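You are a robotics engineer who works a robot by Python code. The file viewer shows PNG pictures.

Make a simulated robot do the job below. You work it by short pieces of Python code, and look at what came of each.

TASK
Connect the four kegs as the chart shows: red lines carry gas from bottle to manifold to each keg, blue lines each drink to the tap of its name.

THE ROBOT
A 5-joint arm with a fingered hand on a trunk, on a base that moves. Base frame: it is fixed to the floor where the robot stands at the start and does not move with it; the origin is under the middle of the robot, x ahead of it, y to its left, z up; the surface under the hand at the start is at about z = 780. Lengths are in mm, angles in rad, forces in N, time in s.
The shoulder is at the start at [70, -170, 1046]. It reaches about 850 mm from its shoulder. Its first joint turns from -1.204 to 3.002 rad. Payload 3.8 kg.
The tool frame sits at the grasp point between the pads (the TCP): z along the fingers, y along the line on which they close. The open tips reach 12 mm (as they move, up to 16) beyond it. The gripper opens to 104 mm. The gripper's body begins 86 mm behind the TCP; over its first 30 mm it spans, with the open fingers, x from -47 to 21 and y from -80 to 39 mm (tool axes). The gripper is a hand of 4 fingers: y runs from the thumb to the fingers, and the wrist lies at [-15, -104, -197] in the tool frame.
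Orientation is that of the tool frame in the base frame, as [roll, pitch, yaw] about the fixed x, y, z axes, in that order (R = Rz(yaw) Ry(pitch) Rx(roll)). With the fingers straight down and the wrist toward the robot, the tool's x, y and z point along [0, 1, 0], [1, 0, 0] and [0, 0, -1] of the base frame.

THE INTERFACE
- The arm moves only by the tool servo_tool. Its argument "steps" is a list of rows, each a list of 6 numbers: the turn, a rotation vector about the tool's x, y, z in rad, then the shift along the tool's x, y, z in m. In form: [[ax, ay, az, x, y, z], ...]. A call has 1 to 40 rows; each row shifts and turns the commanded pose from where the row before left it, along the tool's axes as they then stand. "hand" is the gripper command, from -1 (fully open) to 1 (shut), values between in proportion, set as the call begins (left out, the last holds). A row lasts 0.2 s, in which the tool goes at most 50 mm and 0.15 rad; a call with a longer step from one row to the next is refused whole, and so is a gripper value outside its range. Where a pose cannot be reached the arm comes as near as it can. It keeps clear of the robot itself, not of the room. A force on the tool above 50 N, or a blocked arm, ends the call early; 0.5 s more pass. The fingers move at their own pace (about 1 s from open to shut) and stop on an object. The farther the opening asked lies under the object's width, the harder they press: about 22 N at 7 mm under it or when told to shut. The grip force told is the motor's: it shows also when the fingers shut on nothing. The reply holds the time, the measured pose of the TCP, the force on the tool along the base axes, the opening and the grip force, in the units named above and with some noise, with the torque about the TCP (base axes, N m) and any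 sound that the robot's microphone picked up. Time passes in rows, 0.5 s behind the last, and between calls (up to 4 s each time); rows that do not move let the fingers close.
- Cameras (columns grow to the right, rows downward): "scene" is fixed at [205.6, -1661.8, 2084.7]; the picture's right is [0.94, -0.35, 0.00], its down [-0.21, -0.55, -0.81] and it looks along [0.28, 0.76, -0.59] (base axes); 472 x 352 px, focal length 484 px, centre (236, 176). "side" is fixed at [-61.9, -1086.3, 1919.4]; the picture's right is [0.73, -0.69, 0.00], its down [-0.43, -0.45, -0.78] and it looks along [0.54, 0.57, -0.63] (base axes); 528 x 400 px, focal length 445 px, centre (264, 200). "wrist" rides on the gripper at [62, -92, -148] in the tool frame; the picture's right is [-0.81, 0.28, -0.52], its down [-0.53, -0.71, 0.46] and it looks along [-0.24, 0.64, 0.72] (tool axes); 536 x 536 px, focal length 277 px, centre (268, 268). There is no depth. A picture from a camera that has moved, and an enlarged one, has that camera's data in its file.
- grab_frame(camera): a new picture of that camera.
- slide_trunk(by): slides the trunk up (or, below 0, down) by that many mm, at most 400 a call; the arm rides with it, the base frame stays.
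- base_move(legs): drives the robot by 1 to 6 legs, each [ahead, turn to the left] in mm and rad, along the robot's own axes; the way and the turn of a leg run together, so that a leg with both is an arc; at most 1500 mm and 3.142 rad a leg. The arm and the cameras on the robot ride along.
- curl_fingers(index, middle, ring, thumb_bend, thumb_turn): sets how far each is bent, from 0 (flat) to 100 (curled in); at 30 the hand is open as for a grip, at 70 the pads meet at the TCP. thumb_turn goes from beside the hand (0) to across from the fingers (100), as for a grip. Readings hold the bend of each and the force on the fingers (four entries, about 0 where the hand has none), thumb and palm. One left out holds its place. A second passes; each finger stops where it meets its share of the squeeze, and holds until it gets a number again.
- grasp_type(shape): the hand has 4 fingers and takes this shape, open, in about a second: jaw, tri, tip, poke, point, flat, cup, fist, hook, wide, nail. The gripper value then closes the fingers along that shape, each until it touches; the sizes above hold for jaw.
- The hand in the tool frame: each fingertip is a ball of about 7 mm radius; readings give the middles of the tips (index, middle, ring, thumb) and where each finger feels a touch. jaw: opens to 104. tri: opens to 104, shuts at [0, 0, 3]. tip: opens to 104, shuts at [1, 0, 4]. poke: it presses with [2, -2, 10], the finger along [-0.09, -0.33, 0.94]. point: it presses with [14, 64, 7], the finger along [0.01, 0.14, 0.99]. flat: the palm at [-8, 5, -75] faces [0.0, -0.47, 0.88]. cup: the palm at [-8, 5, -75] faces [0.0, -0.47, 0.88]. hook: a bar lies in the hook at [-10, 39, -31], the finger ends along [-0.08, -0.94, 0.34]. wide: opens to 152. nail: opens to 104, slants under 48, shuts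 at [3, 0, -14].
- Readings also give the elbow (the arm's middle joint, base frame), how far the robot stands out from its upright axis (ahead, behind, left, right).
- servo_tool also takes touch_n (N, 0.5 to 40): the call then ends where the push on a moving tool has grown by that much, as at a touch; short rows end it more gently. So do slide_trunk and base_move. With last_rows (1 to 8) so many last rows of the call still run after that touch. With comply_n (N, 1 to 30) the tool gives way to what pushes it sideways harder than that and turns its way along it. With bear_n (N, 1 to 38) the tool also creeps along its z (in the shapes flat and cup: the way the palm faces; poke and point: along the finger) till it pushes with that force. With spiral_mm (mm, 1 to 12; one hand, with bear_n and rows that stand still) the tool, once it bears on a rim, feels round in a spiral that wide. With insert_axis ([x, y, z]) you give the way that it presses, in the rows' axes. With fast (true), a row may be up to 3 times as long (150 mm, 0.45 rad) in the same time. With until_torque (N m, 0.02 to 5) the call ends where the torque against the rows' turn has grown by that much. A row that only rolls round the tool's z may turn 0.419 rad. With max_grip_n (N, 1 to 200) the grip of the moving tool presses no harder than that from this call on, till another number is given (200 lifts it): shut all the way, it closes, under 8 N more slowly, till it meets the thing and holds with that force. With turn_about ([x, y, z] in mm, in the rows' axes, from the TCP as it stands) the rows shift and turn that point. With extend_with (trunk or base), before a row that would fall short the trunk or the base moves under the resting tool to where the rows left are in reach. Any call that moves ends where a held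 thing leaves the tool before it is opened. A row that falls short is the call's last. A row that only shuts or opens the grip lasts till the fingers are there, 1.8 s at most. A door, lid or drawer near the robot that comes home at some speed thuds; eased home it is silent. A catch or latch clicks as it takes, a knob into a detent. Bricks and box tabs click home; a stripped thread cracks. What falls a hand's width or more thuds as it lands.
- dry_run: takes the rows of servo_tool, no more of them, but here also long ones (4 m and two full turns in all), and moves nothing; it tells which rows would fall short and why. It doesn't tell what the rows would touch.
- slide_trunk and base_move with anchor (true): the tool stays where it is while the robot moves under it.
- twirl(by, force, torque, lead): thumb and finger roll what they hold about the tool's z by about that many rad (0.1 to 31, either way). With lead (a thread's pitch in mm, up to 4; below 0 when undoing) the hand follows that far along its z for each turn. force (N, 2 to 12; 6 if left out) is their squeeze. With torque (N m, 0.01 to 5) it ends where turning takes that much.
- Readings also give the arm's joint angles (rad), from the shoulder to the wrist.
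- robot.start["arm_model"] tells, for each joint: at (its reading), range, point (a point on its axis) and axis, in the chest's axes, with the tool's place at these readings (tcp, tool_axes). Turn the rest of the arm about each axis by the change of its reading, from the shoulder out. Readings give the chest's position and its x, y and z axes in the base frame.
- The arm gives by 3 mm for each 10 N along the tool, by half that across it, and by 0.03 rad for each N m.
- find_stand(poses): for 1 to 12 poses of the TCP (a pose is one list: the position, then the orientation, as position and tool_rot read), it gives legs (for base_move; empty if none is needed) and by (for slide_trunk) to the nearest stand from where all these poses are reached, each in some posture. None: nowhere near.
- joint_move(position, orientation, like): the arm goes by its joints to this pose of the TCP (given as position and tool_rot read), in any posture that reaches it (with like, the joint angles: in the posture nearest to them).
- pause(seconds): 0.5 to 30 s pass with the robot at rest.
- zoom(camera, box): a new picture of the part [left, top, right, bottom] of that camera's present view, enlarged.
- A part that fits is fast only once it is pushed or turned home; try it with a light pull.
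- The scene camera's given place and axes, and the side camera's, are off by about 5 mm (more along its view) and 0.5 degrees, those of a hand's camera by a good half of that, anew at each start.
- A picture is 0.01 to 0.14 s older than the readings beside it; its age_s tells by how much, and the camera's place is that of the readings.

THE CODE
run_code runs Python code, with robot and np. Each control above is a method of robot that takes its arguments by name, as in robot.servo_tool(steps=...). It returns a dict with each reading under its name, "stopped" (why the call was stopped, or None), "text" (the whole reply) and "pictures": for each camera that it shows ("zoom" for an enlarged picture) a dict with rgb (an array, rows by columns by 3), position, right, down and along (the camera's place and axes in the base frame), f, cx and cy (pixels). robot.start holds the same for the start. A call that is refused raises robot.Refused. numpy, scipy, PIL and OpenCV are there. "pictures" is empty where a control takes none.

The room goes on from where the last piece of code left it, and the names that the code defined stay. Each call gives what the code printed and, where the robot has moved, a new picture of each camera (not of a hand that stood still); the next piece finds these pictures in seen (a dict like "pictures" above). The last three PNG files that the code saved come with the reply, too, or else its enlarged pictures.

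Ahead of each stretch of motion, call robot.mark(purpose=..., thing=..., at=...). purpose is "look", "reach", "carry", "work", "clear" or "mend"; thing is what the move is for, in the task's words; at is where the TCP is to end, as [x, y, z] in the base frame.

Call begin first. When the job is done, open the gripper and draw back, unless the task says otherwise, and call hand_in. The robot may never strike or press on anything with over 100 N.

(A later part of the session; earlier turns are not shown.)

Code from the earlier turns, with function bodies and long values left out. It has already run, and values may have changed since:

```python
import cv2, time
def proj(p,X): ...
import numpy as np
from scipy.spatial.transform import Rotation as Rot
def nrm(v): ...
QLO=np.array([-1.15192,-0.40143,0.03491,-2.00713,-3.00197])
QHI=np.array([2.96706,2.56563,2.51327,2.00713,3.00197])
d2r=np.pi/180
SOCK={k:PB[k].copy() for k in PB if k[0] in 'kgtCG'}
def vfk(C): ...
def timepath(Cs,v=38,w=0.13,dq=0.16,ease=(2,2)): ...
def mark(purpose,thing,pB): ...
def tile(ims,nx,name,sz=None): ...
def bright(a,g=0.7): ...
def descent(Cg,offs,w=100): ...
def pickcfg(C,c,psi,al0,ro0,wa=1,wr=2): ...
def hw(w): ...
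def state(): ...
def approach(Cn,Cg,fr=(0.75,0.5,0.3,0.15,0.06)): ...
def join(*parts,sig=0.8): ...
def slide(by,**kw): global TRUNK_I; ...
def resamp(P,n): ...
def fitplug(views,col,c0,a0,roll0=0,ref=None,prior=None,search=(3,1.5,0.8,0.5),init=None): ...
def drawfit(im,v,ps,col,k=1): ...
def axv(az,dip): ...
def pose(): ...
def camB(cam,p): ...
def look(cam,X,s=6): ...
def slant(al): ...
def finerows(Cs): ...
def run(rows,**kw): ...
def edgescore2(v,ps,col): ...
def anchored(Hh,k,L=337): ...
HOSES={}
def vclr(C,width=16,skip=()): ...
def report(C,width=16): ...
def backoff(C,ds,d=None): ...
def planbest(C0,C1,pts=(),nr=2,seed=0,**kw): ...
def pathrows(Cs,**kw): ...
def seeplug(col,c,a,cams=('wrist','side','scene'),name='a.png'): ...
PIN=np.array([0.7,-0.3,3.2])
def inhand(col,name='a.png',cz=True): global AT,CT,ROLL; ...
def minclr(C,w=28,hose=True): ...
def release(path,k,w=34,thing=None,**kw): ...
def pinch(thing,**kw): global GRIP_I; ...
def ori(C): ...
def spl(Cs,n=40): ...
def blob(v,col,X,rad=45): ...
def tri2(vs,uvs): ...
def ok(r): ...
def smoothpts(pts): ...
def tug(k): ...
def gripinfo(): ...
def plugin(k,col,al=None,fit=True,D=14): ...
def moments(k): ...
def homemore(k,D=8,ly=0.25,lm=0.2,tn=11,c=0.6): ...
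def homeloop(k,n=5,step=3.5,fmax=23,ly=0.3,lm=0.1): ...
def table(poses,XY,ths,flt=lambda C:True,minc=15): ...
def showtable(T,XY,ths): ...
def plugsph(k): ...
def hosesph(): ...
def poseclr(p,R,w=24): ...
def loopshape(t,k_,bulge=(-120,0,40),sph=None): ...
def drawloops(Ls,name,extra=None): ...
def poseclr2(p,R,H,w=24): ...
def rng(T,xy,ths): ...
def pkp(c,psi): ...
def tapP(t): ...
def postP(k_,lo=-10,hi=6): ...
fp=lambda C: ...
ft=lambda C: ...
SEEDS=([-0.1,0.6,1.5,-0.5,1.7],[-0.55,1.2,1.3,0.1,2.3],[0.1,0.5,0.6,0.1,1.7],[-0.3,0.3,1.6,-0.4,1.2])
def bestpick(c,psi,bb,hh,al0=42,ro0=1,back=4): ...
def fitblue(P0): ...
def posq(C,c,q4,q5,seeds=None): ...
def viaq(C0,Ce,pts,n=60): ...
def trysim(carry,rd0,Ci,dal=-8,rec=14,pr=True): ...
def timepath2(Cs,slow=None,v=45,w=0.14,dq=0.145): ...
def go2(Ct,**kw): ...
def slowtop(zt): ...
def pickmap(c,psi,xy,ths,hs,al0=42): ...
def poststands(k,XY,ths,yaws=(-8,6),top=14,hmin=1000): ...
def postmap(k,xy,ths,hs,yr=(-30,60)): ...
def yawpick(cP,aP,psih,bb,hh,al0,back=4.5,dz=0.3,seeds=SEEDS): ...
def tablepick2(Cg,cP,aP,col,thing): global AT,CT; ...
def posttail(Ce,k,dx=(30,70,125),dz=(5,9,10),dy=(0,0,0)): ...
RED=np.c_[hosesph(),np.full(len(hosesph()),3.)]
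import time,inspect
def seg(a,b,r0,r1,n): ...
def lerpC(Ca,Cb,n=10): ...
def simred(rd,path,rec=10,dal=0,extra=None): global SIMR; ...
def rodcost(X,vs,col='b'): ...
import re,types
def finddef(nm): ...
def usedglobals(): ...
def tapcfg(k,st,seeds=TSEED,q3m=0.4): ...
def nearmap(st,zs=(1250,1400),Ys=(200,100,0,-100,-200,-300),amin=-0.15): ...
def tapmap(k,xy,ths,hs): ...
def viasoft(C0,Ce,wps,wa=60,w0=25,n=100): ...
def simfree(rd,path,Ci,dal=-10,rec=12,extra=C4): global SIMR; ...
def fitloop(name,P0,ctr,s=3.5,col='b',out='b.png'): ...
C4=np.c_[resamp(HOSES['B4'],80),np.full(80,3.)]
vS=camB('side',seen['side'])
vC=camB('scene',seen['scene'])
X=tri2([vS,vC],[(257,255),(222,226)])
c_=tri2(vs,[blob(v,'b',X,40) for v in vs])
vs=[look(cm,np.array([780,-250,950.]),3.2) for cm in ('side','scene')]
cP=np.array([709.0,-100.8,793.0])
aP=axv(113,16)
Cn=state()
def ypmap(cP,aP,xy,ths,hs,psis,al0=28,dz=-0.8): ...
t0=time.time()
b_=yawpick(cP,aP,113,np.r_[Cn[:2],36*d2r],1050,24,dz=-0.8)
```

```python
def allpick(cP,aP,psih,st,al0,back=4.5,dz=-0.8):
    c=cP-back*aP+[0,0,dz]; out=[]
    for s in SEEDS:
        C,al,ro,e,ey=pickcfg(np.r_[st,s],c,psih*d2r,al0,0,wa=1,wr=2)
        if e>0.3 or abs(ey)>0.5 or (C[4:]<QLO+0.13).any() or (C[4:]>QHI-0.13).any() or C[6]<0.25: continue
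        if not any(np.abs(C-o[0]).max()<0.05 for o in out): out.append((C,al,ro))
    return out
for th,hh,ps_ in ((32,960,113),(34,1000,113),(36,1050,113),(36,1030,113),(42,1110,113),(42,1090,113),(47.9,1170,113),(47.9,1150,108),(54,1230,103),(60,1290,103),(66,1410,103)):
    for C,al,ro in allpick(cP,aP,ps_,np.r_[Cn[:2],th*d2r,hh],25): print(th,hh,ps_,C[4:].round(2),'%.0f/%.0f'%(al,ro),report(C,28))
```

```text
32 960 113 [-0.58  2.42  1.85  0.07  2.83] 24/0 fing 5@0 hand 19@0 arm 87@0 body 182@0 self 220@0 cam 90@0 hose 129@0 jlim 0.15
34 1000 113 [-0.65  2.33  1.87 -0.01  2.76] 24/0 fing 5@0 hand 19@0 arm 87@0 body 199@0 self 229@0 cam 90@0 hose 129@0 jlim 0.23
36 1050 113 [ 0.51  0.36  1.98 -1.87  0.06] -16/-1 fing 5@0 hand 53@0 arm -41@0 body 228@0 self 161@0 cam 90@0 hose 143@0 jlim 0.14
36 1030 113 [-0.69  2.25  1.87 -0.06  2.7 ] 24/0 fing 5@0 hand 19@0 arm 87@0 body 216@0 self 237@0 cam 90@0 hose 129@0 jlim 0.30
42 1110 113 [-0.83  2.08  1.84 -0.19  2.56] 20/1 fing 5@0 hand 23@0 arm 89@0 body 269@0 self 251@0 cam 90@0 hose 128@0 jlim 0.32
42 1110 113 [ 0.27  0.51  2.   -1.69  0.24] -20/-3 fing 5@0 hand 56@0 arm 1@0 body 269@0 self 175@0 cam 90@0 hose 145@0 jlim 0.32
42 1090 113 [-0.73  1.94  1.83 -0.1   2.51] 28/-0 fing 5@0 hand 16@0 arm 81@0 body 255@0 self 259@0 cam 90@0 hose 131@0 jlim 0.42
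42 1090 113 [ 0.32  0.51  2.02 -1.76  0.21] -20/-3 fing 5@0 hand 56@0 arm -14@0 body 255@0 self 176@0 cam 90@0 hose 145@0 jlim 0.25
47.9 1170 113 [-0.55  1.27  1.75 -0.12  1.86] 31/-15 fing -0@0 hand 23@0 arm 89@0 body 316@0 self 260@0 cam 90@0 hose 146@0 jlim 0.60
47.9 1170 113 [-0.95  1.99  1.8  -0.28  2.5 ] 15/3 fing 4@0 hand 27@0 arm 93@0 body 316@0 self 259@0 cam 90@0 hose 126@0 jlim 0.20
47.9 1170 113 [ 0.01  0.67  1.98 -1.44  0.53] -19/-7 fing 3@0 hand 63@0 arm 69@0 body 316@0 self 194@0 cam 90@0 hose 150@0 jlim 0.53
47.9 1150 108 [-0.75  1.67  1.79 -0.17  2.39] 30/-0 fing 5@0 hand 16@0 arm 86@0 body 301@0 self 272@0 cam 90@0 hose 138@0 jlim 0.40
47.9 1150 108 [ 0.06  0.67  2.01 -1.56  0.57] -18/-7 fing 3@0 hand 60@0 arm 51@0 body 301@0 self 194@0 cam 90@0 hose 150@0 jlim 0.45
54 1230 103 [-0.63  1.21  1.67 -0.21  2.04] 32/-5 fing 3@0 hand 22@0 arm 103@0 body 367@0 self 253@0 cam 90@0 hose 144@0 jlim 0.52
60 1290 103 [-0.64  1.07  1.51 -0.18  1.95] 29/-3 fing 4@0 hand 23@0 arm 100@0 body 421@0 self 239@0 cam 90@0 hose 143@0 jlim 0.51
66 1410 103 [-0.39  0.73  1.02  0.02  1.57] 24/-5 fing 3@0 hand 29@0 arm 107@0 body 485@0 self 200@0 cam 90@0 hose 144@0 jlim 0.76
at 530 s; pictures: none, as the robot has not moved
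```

```python
P0=np.array([cP-22*aP,[735,-165,815],[760,-225,870],[778,-265,950],[805,-290,1040],[845,-325,1135],[885,-350,1188],SOCK['tG']-[35,0,0]])
Hf=fitloop('B3',smoothpts(P0),(790,-250,990),s=3.2,out='a.png'); H3=HOSES.pop('B3')
rdG=anchored(H3,'tG',552); fat=np.vstack([RED,C4]); fat=np.c_[fat[:,:3],np.full(len(fat),12.)]
SIMR=64.5; rdG.rest(cP,aP,fat,n=100); SIMR=0; print(rdG.X[::4].round().tolist())
CT,AT=PIN+4*slant(38),slant(38); postmap('kGo',Cn[:2],[28,29,30,31,32,33],[1090,1120,1140,1160],yr=(-25,25))
for hh in (1120,1130,1140,1150,1160):
  for ps_ in (104,108,112):
    for C,al,ro in allpick(cP,aP,ps_,np.r_[Cn[:3],hh],25):
        if al>0 and abs(ro)<5: print(hh,ps_,C[4:].round(2),'%.0f/%.0f'%(al,ro),report(C,28))
```

```text
[[717.0, -120.0, 799.0], [739.0, -178.0, 830.0], [766.0, -227.0, 869.0], [784.0, -262.0, 925.0], [804.0, -290.0, 982.0], [812.0, -308.0, 1037.0], [830.0, -327.0, 1097.0], [857.0, -344.0, 1155.0], [906.0, -350.0, 1198.0]] 562
[[710.0, -102.0, 793.0], [736.0, -164.0, 818.0], [759.0, -215.0, 859.0], [779.0, -255.0, 911.0], [796.0, -287.0, 970.0], [812.0, -311.0, 1033.0], [830.0, -330.0, 1097.0], [859.0, -345.0, 1158.0], [911.0, -355.0, 1201.0], [975.0, -355.0, 1203.0]]
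               1090          1120          1140          1160
  28      -9>-15 c4    -14>-19 c1   -17>-22 c-2             .
  29      -5>-11 c6    -10>-17 c4    -13>-20 c1   -17>-24 c-2
  30       0>-6 c-2     -4>-13 c5     -9>-18 c4   -14>-22 c-0
  31       5>1 c-11      2>-7 c-5     -2>-14 c1     -8>-19 c2
  32      10>7 c-18      8>1 c-15     5>-6 c-10     0>-15 c-2
  33     15>13 c-24     13>9 c-22     11>4 c-19     8>-6 c-15
1130 112 [-0.68  1.58  1.63  0.19  2.44] 44/4 fing 3@0 hand 2@0 arm 59@0 body 286@0 self 275@0 cam 90@0 hose 118@0 jlim 0.47
1140 108 [-0.7   1.58  1.69  0.07  2.46] 42/4 fing 4@0 hand 6@0 arm 69@0 body 293@0 self 275@0 cam 90@0 hose 132@0 jlim 0.45
1140 112 [-0.72  1.63  1.69  0.07  2.4 ] 37/2 fing 5@0 hand 7@0 arm 66@0 body 293@0 self 274@0 cam 90@0 hose 131@0 jlim 0.43
1150 104 [-0.76  1.69  1.89 -0.39  2.39] 25/-4 fing 4@0 hand 25@0 arm 108@0 body 301@0 self 272@0 cam 90@0 hose 143@0 jlim 0.39
1150 108 [-0.75  1.66  1.79 -0.16  2.39] 31/-0 fing 5@0 hand 15@0 arm 85@0 body 301@0 self 273@0 cam 90@0 hose 138@0 jlim 0.40
1150 112 [-0.77  1.71  1.77 -0.13  2.36] 28/-0 fing 5@0 hand 16@0 arm 80@0 body 301@0 self 271@0 cam 90@0 hose 132@0 jlim 0.38
1160 104 [-0.88  1.86  1.86 -0.37  2.56] 22/1 fing 5@0 hand 24@0 arm 103@0 body 309@0 self 265@0 cam 90@0 hose 139@0 jlim 0.28
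1160 108 [-0.87  1.87  1.83 -0.3   2.5 ] 21/1 fing 5@0 hand 23@0 arm 96@0 body 309@0 self 264@0 cam 90@0 hose 134@0 jlim 0.28
1160 112 [-0.87  1.88  1.8  -0.24  2.45] 20/1 fing 5@0 hand 23@0 arm 90@0 body 309@0 self 264@0 cam 90@0 hose 128@0 jlim 0.28
at 530 s; pictures: a.png
```

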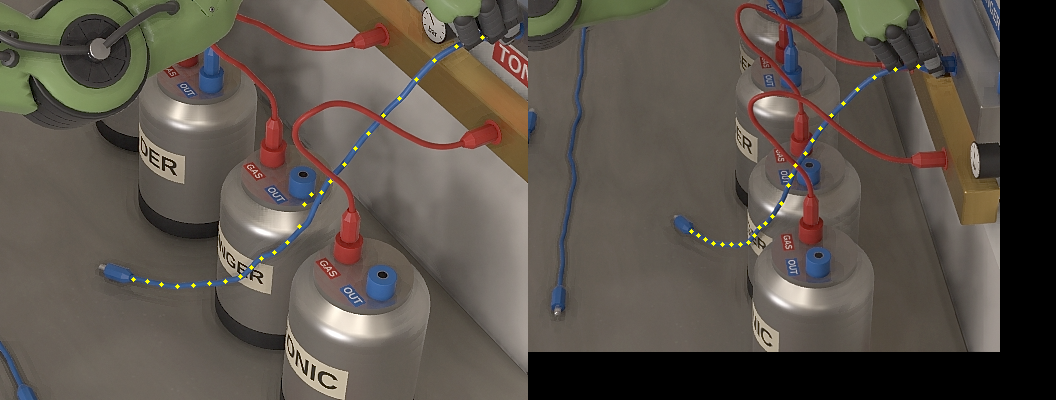

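```python
vs=[look(cm,np.array([835,-325,1100.]),s) for cm,s in (('side',7),('scene',9),('wrist',2.2))]
ims=[]
for v in vs:
    im=bright(v['rgb'])
    for u,w in proj(v,resamp(HOSES['R4'],30)): cv2.circle(im,(int(u),int(w)),1,(255,255,0),-1)
    ims.append(im)
tile(ims,3,'a.png')
```

```text
at 530 s; pictures: a.png
```

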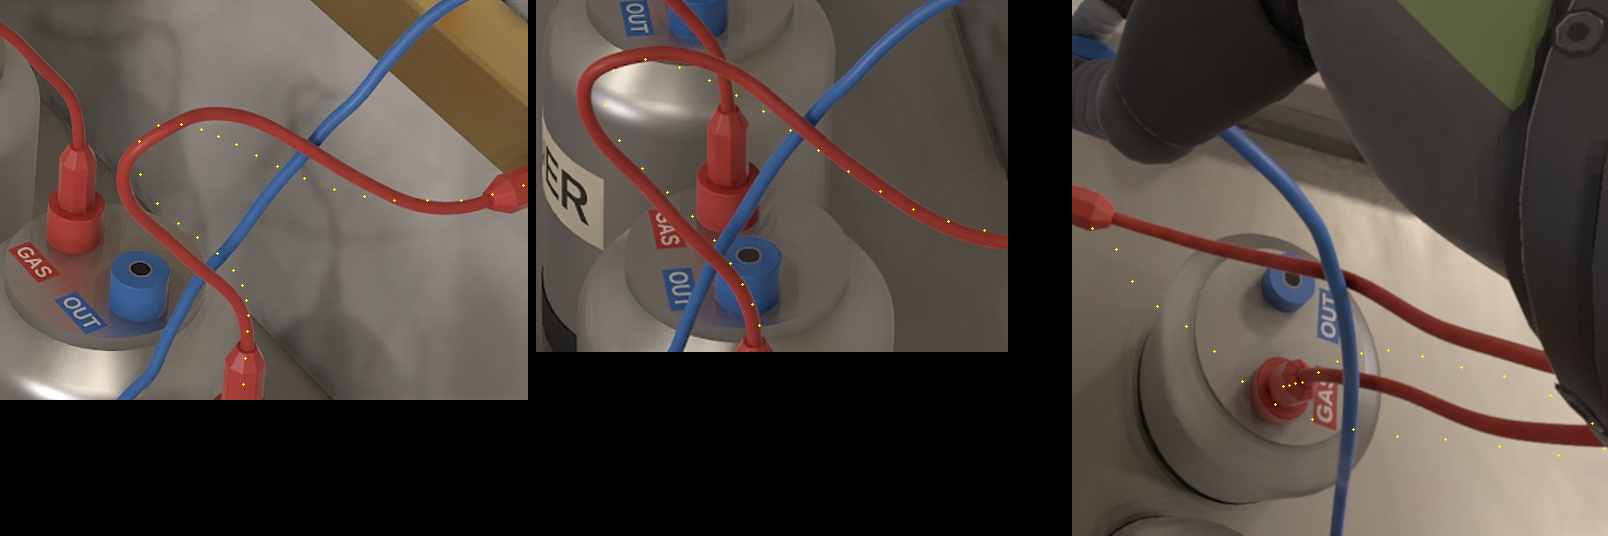

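```python
HOSES['B3']=rdG.X[4:-3].copy()
HN=1155; Cn=state(); _,Cg,al,ro=yawpick(cP,aP,106,Cn,HN,26,dz=-0.8,seeds=[[-0.8,1.77,1.8,-0.23,2.45]]); print(Cg[4:].round(2),al,ro,report(Cg,28))
Ch=descent(Cg,[np.array([-3,-1,14]),np.array([-8,-2,32])])[-1]; print(ori(Ch),report(Ch,28))
H3=HOSES.pop('B3'); bo=backoff(Cn,[10,25,45]); print(report(bo,30)); HOSES['B3']=H3[3:-6]
for off in ([-8,-2,32],[-25,0,40],[-40,0,50],[-60,0,70]):
    Cm=descent(Cg,[np.array(off)*0.5,np.array(off,float)])[-1]; print(off,ori(Cm),report(lerpC(np.r_[Cn[:4],Cm[4:]],Cm,12),30))
```

```text
[-0.82  1.78  1.84 -0.29  2.47] 25.066501441246196 0.3226417247867421 fing 5@0 hand 21@0 arm 96@0 body 305@0 self 268@0 cam 90@0 hose 12@0 jlim 0.33
psi 96 al 19 ro -13 fing 32@0 hand 54@0 arm 147@0 body 305@0 self 273@0 cam 90@0 hose 32@0 jlim 0.40
fing 20@0 hand 83@0 arm 141@0 body 500@0 self 246@0 cam 90@0 hose 10@0 jlim 0.22
[-8, -2, 32] psi 96 al 19 ro -13 fing 32@11 hand 54@10 arm 147@11 body 305@11 self 273@0 cam 90@0 hose 46@0 jlim 0.40
[-25, 0, 40] psi 95 al 18 ro -14 fing 40@11 hand 74@10 arm 153@11 body 305@11 self 273@0 cam 90@3 hose 65@11 jlim 0.31
[-40, 0, 50] psi 94 al 17 ro -16 fing 49@11 hand 92@10 arm 160@11 body 305@11 self 268@0 cam 90@0 hose 79@11 jlim 0.23
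[-60, 0, 70] psi 92 al 16 ro -18 fing 68@11 hand 116@11 arm 175@11 body 305@11 self 236@1 cam 90@5 hose 99@2 jlim 0.12
at 530 s; pictures: none, as the robot has not moved
```

```python
Ca=np.r_[Cn[:4],Ch[4:]]; print(vfk(Ca)[0].round())
mid=planbest(bo[-1],Ca,width=30,nr=1,mo=35,pts=[(760,-200,1250)])
p1=join(Cn,bo,mid[1:]); print(report(p1[10:],30),len(timepath(p1,dq=0.14))); print(np.c_[vfk(p1)[0][::8].round(),vclr(p1,30)['hose'].min(1)[::8].round(),p1[::8,4:].round(2)])
```

```text
[[ 703. -108. 1083.]]
costs [18581, 18581, 19135]
fing 49@0 hand 118@3 arm 190@0 body 500@0 self 247@3 cam 90@50 hose 30@44 jlim 0.23 18
[[ 940.   -355.   1207.      7.      0.66    1.04    1.04   -1.61    1.93]
 [ 912.   -337.   1244.     32.      0.55    1.08    1.3    -1.77    1.92]
 [ 894.   -296.   1240.     54.      0.34    1.12    1.56   -1.74    1.93]
 [ 870.   -252.   1232.     95.      0.14    1.17    1.77   -1.66    1.97]
 [ 839.   -207.   1222.     71.     -0.05    1.25    1.95   -1.56    2.01]
 [ 802.   -162.   1204.     35.     -0.23    1.35    2.09   -1.42    2.07]
 [ 760.   -127.   1170.     32.     -0.41    1.47    2.17   -1.25    2.13]
 [ 721.   -109.   1115.     33.     -0.61    1.59    2.16   -1.01    2.24]]
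at 530 s; pictures: none, as the robot has not moved
```

```python
r=release(p1,'tG',w=29,dq=0.14)
if ok(r):
    mark('reach','the free plug of the Ginger drink line',vfk(Cg)[0][0])
    r=slide(HN-state()[3])
    def tiltplug(cP,aP,name='a1.png'):
        c3,a3=seeplug('b',cP,aP,name='a0.png'); v=look('wrist',c3,5); F=[]
        for ds in (-3,0,3):
            ps=fitplug([v],'b',c3+ds*a3,a3,0,ref=np.array([0,0,1.]),search=(3,1.5,0.8),prior=[3,3,3,0.15,0.15,0.2])[0]; F.append((edgescore2(v,ps,'b'),ps)); print(round(F[-1][0],2),ps[0].round(1),ps[1].round(2))
        ps=max(F,key=lambda x:x[0])[1]; im=bright(v['rgb']); drawfit(im,v,ps,'b'); tile([im],1,name); return c3,a3,ps
    c3,a3,ps=tiltplug(cP,aP)
```

```text
NOT RUN would fall short: row 15 (row 15: the arm can't take that pose from this posture; short by 29.0 mm and 0.122 rad; another posture of the arm reaches the last pose; with extend_with the robot looks for a place from which the rows are in reach)
fingertips at the last pose, as now bent (base frame): [[665.0, -281.0, 1082.0], [635.0, -307.0, 1134.0], [630.0, -324.0, 1134.0], [641.0, -276.0, 1080.0]]
at 530 s; pictures: scene, wrist, side
```

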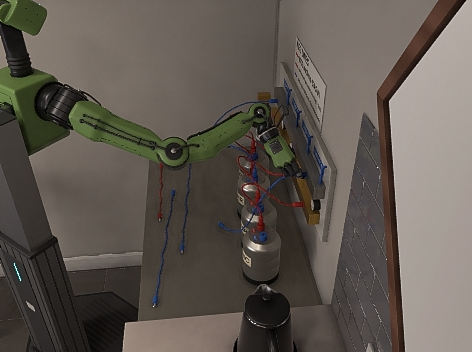

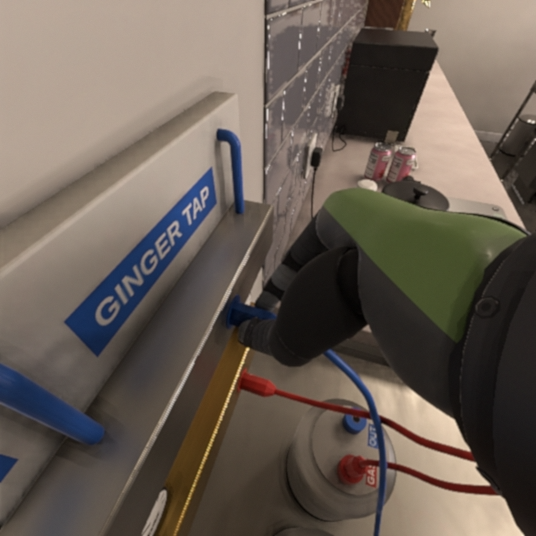

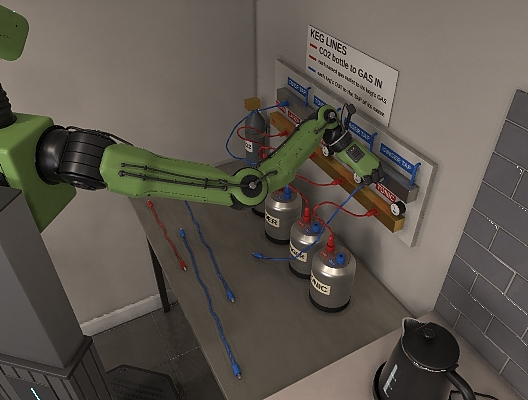

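```python
for dq in (0.14,0.125,0.11):
    rows,Ct=pathrows(p1,dq=dq); d=robot.dry_run(steps=[[0.]*6]+rows); print(dq,len(rows),d['text'][:160])
rows,Ct=pathrows(p1,dq=0.14); print(np.c_[Ct[11:17,4:].round(2),vclr(Ct[11:17],30)['self'].min(1).round()])
```

```text
0.14 17 would fall short: row 15 (row 15: the arm can't take that pose from this posture; short by 29.0 mm and 0.122 rad; another posture of the arm reaches the last po
0.125 18 would fall short: row 16 (row 16: the arm can't take that pose from this posture; short by 30.0 mm and 0.122 rad; another posture of the arm reaches the last po
0.11 19 would fall short: row 16 (row 16: the arm can't take that pose from this posture; short by 9.0 mm and 0.035 rad; another posture of the arm reaches the last pos
[[ -0.23   1.35   2.09  -1.42   2.07 265.  ]
 [ -0.32   1.41   2.14  -1.34   2.1  269.  ]
 [ -0.41   1.47   2.17  -1.25   2.13 273.  ]
 [ -0.5    1.52   2.17  -1.15   2.18 276.  ]
 [ -0.6    1.58   2.16  -1.02   2.23 275.  ]
 [ -0.67   1.63   2.13  -0.91   2.28 273.  ]]
at 530 s; pictures: scene, wrist, side
```

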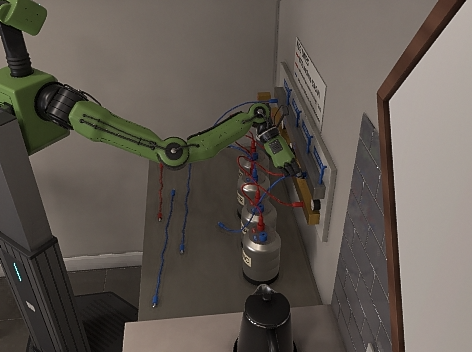

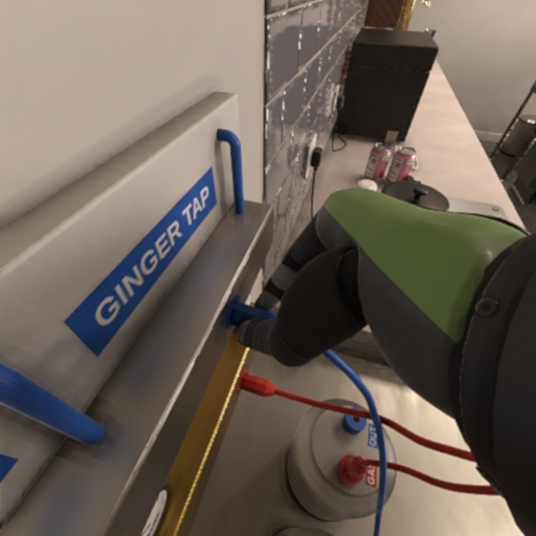

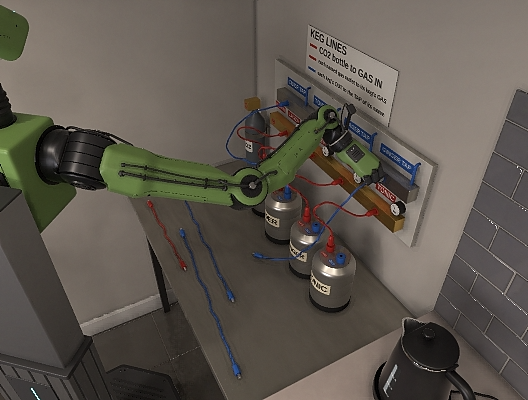

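```python
def dry(path,dq=0.14,zero=True):
    rows,Ct=pathrows(path,dq=dq); d=robot.dry_run(steps=([[0.]*6]+rows)[:40]); t=d['text']
    if 'every row is in reach' in t: return 'ok %d'%len(rows)
    m=re.search(r'row (\d+)',t); i=int(m.group(1)); return '%s | q %s'%(t[:110],Ct[min(i-1,len(Ct)-1),4:].round(2))
def sv(C):
    J=[]; p,R=[x[0] for x in vfk(C)[:2]]
    for j in range(5):
        C2=C.copy(); C2[4+j]+=1e-4; p2,R2=[x[0] for x in vfk(C2)[:2]]; J.append(np.r_[(p2-p)/300,Rot.from_matrix(R2@R.T).as_rotvec()]/1e-4)
    return np.linalg.svd(np.array(J))[1][-1]
print([round(sv(C),3) for C in Ct])
print(dry(join(Cn,bo,Ca)),report(join(Cn,bo,Ca)[10:],30))
for dq3,dq4 in ((0.3,0),(0.3,0.4),(0.3,-0.3),(0.5,0.3),(0.5,0.6)):
    Cm=(bo[-1]+Ca)/2; Cm[6]+=dq3; Cm[7]+=dq4; pp_=join(Cn,bo,spl([bo[-1],Cm,Ca])[1:]); print(dq3,dq4,dry(pp_),report(pp_[10:],30))
```

```text
[np.float64(0.39), np.float64(0.403), np.float64(0.426), np.float64(0.435), np.float64(0.427), np.float64(0.407), np.float64(0.375), np.float64(0.333), np.float64(0.286), np.float64(0.234), np.float64(0.182), np.float64(0.13), np.float64(0.082), np.float64(0.04), np.float64(0.037), np.float64(0.077), np.float64(0.114), np.float64(0.131)]
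would fall short: row 15 (row 15: the arm can't take that pose from this posture; short by 35.0 mm and 0.105 r | q [-0.46  1.54  1.94 -1.03  2.23] fing 40@0 hand 104@20 arm 172@0 body 500@0 self 252@0 cam 90@45 hose -2@41 jlim 0.33
0.3 0 would fall short: row 15 (row 15: the arm can't take that pose from this posture; short by 31.0 mm and 0.105 r | q [-0.35  1.5   2.07 -1.1   2.2 ] fing 51@0 hand 119@0 arm 185@0 body 500@0 self 251@0 cam 90@57 hose 19@51 jlim 0.29
0.3 0.4 ok 22 fing 28@9 hand 108@10 arm 179@0 body 500@0 self 250@0 cam 90@69 hose 31@64 jlim 0.33
0.3 -0.3 would fall short: row 15 (row 15: the arm can't take that pose from this posture; short by 34.0 mm and 0.122 r | q [-0.47  1.55  2.12 -1.19  2.23] fing 58@0 hand 127@0 arm 191@0 body 500@0 self 252@0 cam 90@53 hose 17@47 jlim 0.24
0.5 0.3 ok 23 fing 39@6 hand 114@0 arm 186@0 body 500@0 self 250@0 cam 90@72 hose 42@65 jlim 0.31
0.5 0.6 ok 26 fing 29@7 hand 107@10 arm 181@0 body 500@0 self 249@0 cam 90@87 hose 36@79 jlim 0.33
at 530 s; pictures: scene, wrist, side
```

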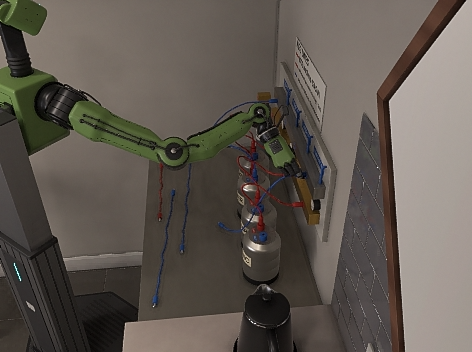

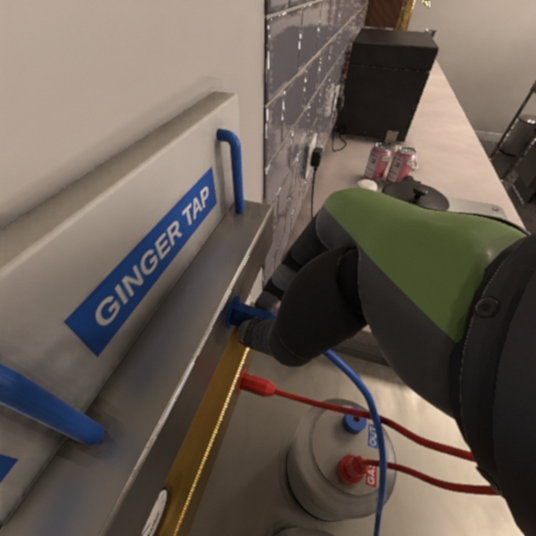

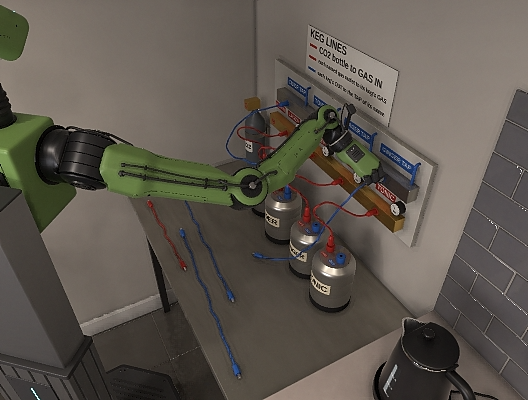

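```python
Cm=(bo[-1]+Ca)/2; Cm[6]+=0.45; Cm[7]+=0.35; p1=join(Cn,bo,spl([bo[-1],Cm,Ca])[1:]); print(dry(p1),report(p1[10:],30),min(sv(C) for C in p1),sv(Ch),sv(Cg))
def tiltplug(cP,aP,name='a1.png'):
    c3,a3=seeplug('b',cP,aP,name='a0.png'); v=look('wrist',c3,5); F=[]
    for ds in (-3,0,3):
        ps=fitplug([v],'b',c3+ds*a3,a3,0,ref=np.array([0,0,1.]),search=(3,1.5,0.8),prior=[3,3,3,0.15,0.15,0.2])[0]; F.append((edgescore2(v,ps,'b'),ps)); print(round(F[-1][0],2),ps[0].round(1),ps[1].round(2))
    ps=max(F,key=lambda x:x[0])[1]; im=bright(v['rgb']); drawfit(im,v,ps,'b'); tile([im],1,name); return c3,a3,ps
if min(sv(C) for C in p1)>0.06 and minclr(p1[12:],30).min()>25:
    r=release(p1,'tG',w=29,dq=0.14)
    if r is not None and ok(r) and np.abs(state()[4:]-Ca[4:]).max()<0.05:
        mark('reach','the free plug of the Ginger drink line',vfk(Cg)[0][0])
        r=slide(HN-state()[3]); c3,a3,ps=tiltplug(cP,aP)
```

```text
ok 23 fing 36@6 hand 112@0 arm 184@0 body 500@0 self 250@0 cam 90@72 hose 41@65 jlim 0.32 0.10937512774182256 0.13079773015122706 0.3134691150006081
t 536.3 stop None | p [ 703.1 -108.9 1082.9] F [-0.5  0.7  0.1] T [0.01, 0.01, 0.02] w 28.3 gf 0.0 | base [  81.8 -162.8] 47.93 h 1410.4 q [-0.703  1.639  2.115 -0.864  2.295] | model err [-0.4 -1.5  0.2] [0.001 0.001 0.001]
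    {"joints allow a turn about the tool's z of": [0.0, 0.0]}
   rows 24 dq [ 0.023  0.004 -0.011 -0.001 -0.001 -0.008]
t 539.5 stop None | p [ 703.7 -106.7  829.2] F [0.6 0.4 0. ] T [-0.04, 0.04, -0.01] w 28.3 gf 0.0 | base [  80.5 -163.4] 47.93 h 1154.3 q [-0.709  1.653  2.115 -0.864  2.309] | model err [1.3 0.5 1.9] [0.003 0.001 0.002]
plug at [710.1 -98.6 792.4] axis [-0.352  0.893 -0.282] heading 111.5 dip 16.4 mask fit [709.5 -98.7 792.2]
0.9 [710.8 -98.9 791.9] [-0.31  0.89 -0.34]
0.88 [711.4 -98.6 790.9] [-0.32  0.89 -0.32]
0.87 [711.5 -98.5 790.8] [-0.33  0.89 -0.32]
at 539 s; pictures: scene, wrist, side, a0.png, a1.png
```

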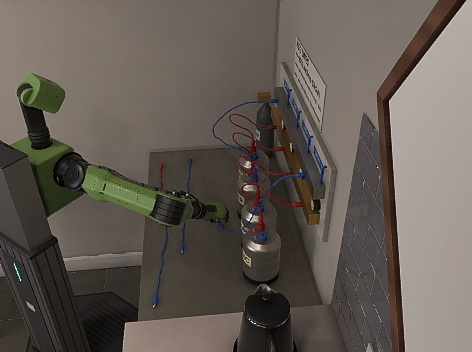

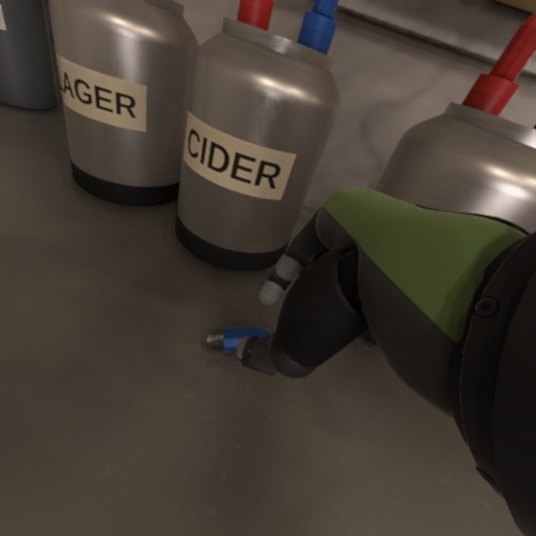

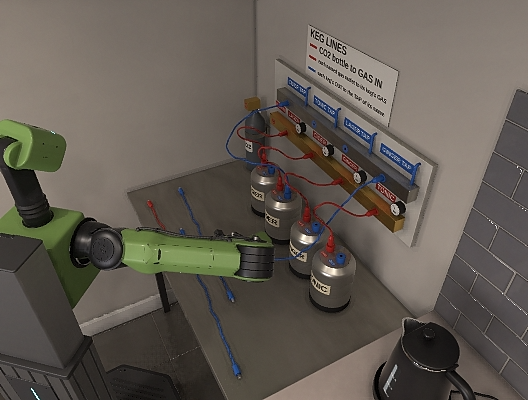

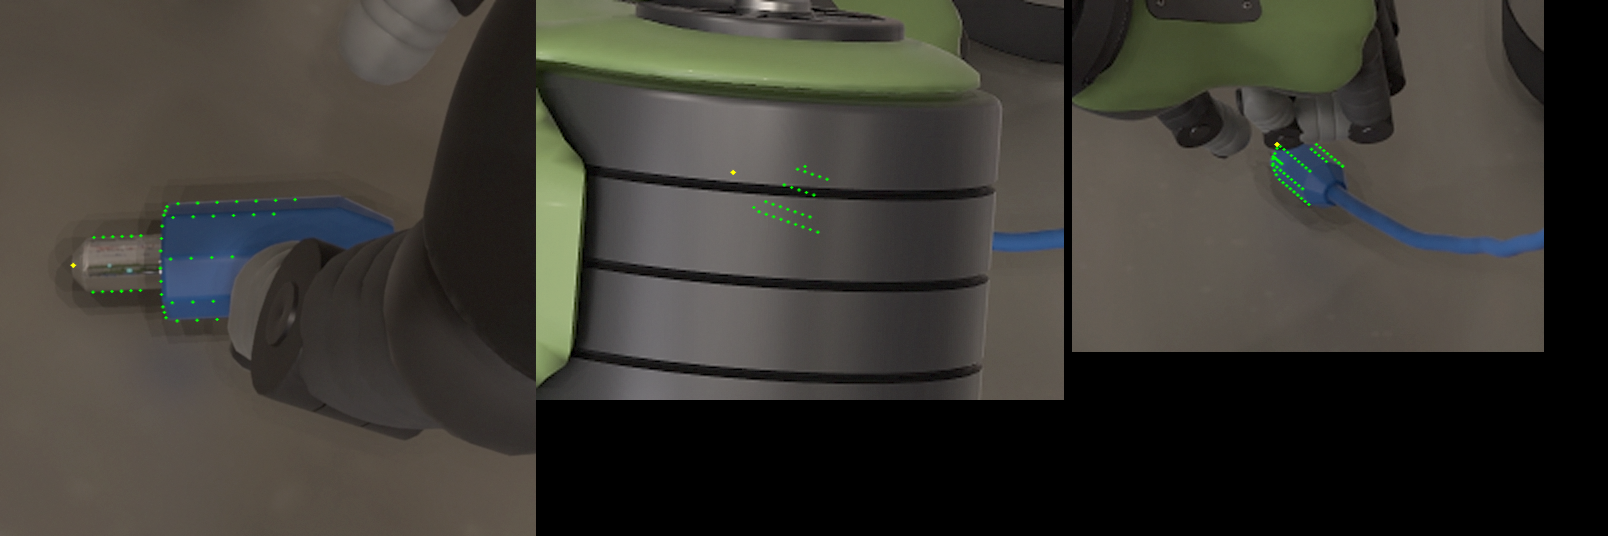

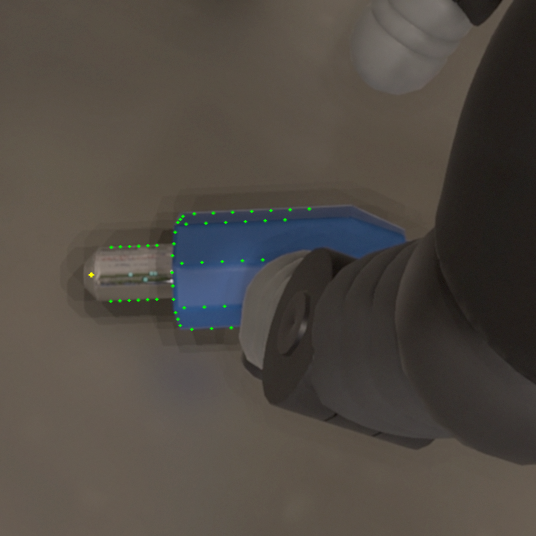

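```python
cP=np.array([710.5,-98.7,792.0]); aP=axv(111,17); Cn=state()
_,Cg,al,ro=yawpick(cP,aP,106,Cn,Cn[3],24,dz=-0.6,seeds=[Cg[4:]]); print(Cg[4:].round(2),al,ro,report(Cg,28))
pth=join(approach(Cn,Cg,fr=(0.7,0.4,0.15)),sig=0.3); print([round(sv(C),2) for C in pth[::2]])
r=tablepick2(Cg,cP,aP,'b','the free plug of the Ginger drink line')
```

```text
[-0.85  1.83  1.84 -0.33  2.51] 22.787930117067848 0.42601950560244484 fing 4@0 hand 23@0 arm 98@0 body 305@0 self 266@0 cam 90@0 hose 30@0 jlim 0.30
[np.float64(0.13), np.float64(0.16), np.float64(0.19), np.float64(0.21), np.float64(0.24), np.float64(0.27), np.float64(0.3)]
fing 4@13 hand 23@13 arm 98@13 body 305@0 self 266@13 cam 90@13 hose 29@12 jlim 0.30
t 541.4 stop None | p [ 713.7 -104.7  794.8] F [ 0.6 -0.2 -0.4] T [-0.02, 0.01, -0.01] w 28.3 gf 0.0 | base [  81.1 -162.7] 47.93 h 1154.9 q [-0.845  1.824  1.845 -0.33   2.496] | model err [ 1.1 -0.5  0.1] [ 0.001 -0.     0.001]
    {"joints allow a turn about the tool's z of": [0.0, 0.0]}
   rows 8 miss [ 0.8 -0.3 -0.6] [ 0.21 -0.24  0.05] dq [-0.807  0.005 -0.009  0.002 -0.003 -0.01 ]
rel [ 2.  -4.4  0.3] psi 106 al 23 ro 0
t 542.9 stop None | p [ 713.7 -105.   794.7] F [-0.4 -0.5  0.2] T [0.0, -0.03, 0.02] w 7.1 gf 10.3 | base [  81.1 -162.8] 47.93 h 1155.0 q [-0.845  1.824  1.845 -0.332  2.496] | model err [ 0.8 -0.5 -0.1] [0.001 0.001 0.   ]
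    {'mean force': [0.0, 0.05, 0.18], 'touch': [[2.4, 3.0, 1.8], None, None, [0.8, -9.1, 1.0]], "joints allow a turn about the tool's z of": [0.0, 0.0]}
in hand [ 8.2 -1.1  3.5] slant 37.3 yaw -5.4 roll 21 score 0.93 pinch mid -3.5
[ 9.4 -3.2 -0.1] pinch beyond axis 7.9 back 5.2
[9.5, 0.1, 0.1, 0.0, 9.8, 0.0] [0.3, 6.2, 3.8] [-1.0, -14.2, 3.5]
at 543 s; pictures: scene, wrist, side, a.png
```

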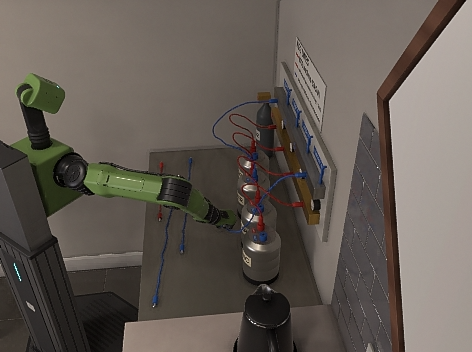

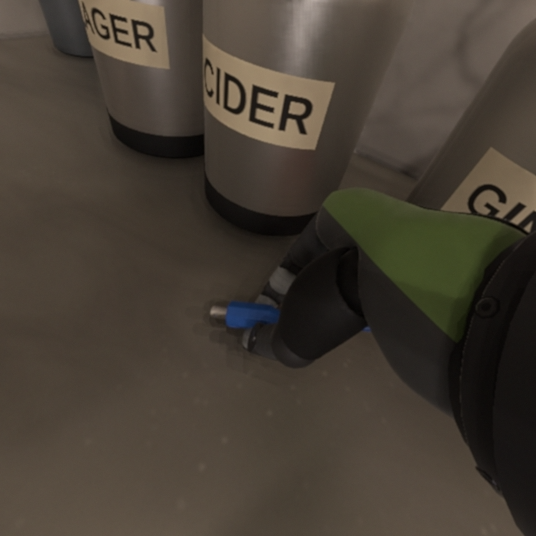

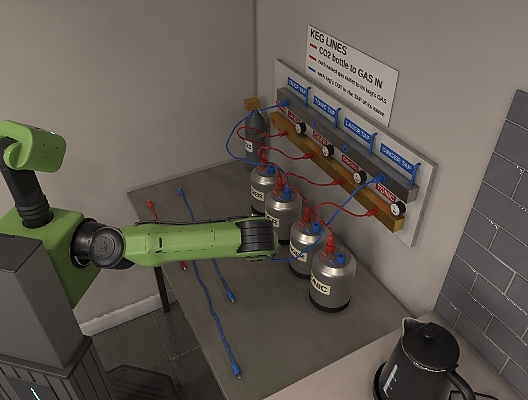

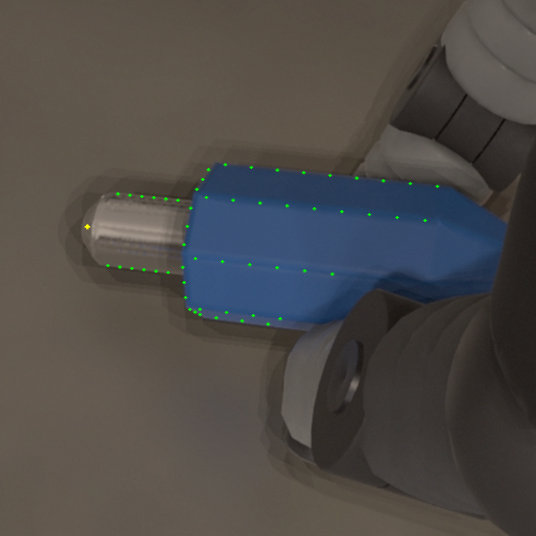

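```python
mark('mend','the free plug of the Ginger drink line',pose()[0]+[0,0,2])
Cn=state(); Cu=descent(Cn,[np.array([-0.7,0,1.0]),np.array([-1.5,0,2.0])])
r=run([[0.]*6]+finerows(np.vstack([Cn,Cu])),hand=hw(26))
c3,a3,ps=tiltplug(cP,aP); p,R=pose(); print(p+R@PIN,PIN,R.T@(c3-p),r['fingertips'])
```

```text
t 545.2 stop None | p [ 711.7 -105.6  797.1] F [-0.6 -0.5 -0.3] T [0.0, -0.04, -0.04] w 26.8 gf 0.1 | base [  81.2 -163.6] 47.93 h 1156.3 q [-0.824  1.791  1.857 -0.34   2.464] | model err [ 0.6 -1.  -0.7] [-0.    -0.    -0.003]
    {"joints allow a turn about the tool's z of": [0.0, 0.0]}
plug at [714.2 -97.7 790.8] axis [-0.374  0.859 -0.351] heading 113.5 dip 20.5 mask fit [713.6 -97.1 790.8]
0.88 [714.3 -97.6 790.7] [-0.39  0.86 -0.34]
0.87 [714.6 -97.5 790.2] [-0.39  0.86 -0.34]
0.86 [714.8 -97.3 789.7] [-0.39  0.86 -0.34]
[ 710.86549225 -103.23199591  794.28641194] [ 0.7 -0.3  3.2] [3.33106979 4.39854421 8.20328511] [[0.2, 20.4, 4.5], [-8.9, -2.9, -46.5], [-24.9, -6.9, -54.7], [-0.3, -21.0, 3.0]]
at 545 s; pictures: scene, wrist, side, a0.png, a1.png
```

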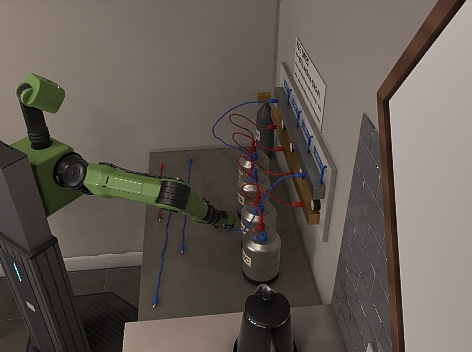

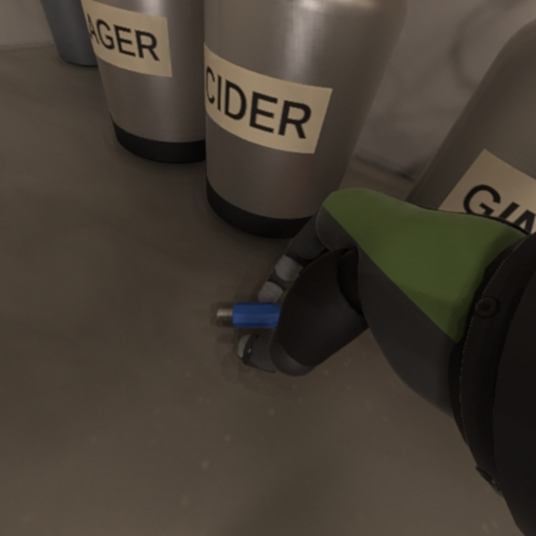

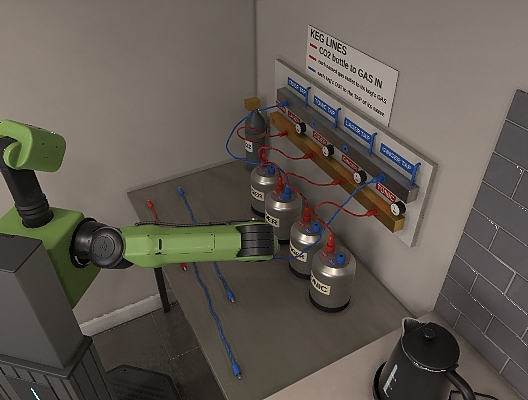

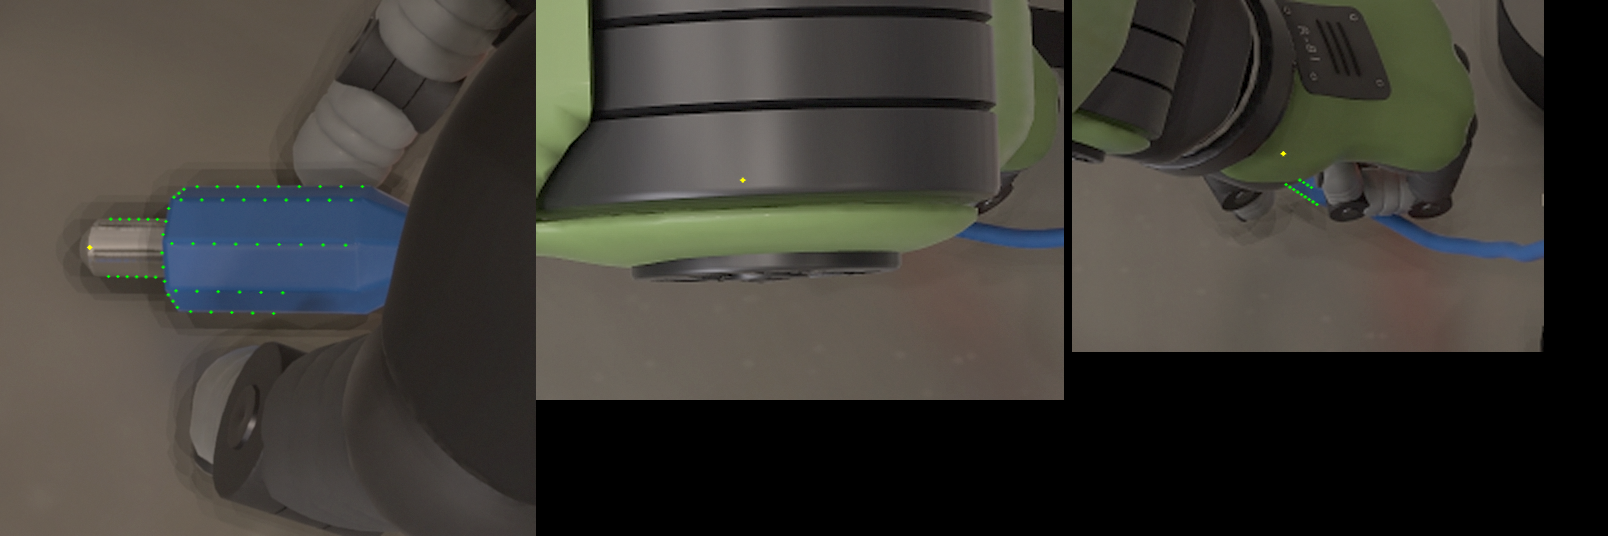

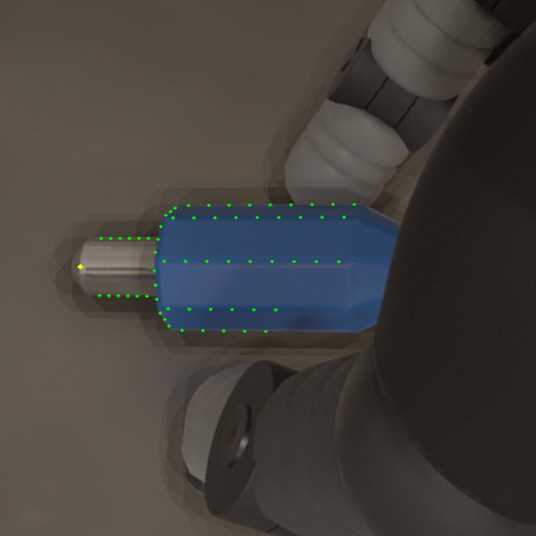

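```python
v=camB('wrist',seen['wrist']); los=nrm(c3-v['position']); cP=c3+los*(793.7-c3[2])/los[2]; aP=axv(113,18); print(cP,los)
Cn=state(); p,R=pose(); d_=cP-4.3*aP+[0,0,0.0]-(p+R@PIN); print(d_)
Cu=descent(Cn,[d_*0.5,d_]); r=run(finerows(np.vstack([Cn,Cu]))); p,R=pose(); print('rel',(p+R@PIN-cP+4.3*aP).round(1))
if np.linalg.norm(p+R@PIN-cP+4.3*aP)<1.8:
    r=pinch(''); AT=R.T@aP; CT=PIN+4.5*AT; inhand('b'); gripinfo(); print(r['finger forces'],r['fingertips'][0],r['fingertips'][3])
```

```text
[712.58920705 -98.35477695 793.7       ] [ 0.47964928  0.19618452 -0.85524745]
[3.32162655 1.11277476 0.74236114]
t 546.0 stop None | p [ 715.1 -103.1  798.1] F [ 0.   0.7 -0.2] T [-0.03, -0.01, 0.01] w 26.8 gf 0.1 | base [  81.3 -164.3] 47.93 h 1154.6 q [-0.834  1.82   1.848 -0.337  2.491] | model err [0.1 0.7 0.1] [ 0.001 -0.001  0.001]
    {"joints allow a turn about the tool's z of": [0.0, 0.0]}
rel [0.3 0.7 0.7]
t 547.1 stop None | p [ 715.4 -103.3  797.8] F [ 0.3 -0.5  1.4] T [-0.01, 0.01, -0.03] w 11.0 gf 21.8 | base [  81.3 -164.1] 47.93 h 1154.6 q [-0.834  1.819  1.848 -0.335  2.491] | model err [0.8 0.2 0. ] [ 0.    -0.002  0.   ]
    {'mean force': [-0.05, -0.03, 0.16], 'touch': [[1.0, 6.6, 3.8], None, None, [1.1, -9.2, 2.2]], "joints allow a turn about the tool's z of": [0.0, 0.0]}
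in hand [ 2.7 -0.8  7.6] slant 41.9 yaw -5.7 roll -5 score 0.94 pinch mid -1.4
[ 2.9 -1.1  7. ] pinch beyond axis -1.3 back 4.2
[15.9, 0.0, 0.0, 0.0, 15.9, 0.1] [0.7, 11.1, 3.8] [0.9, -14.2, 3.7]
at 547 s; pictures: scene, wrist, side, a.png
```

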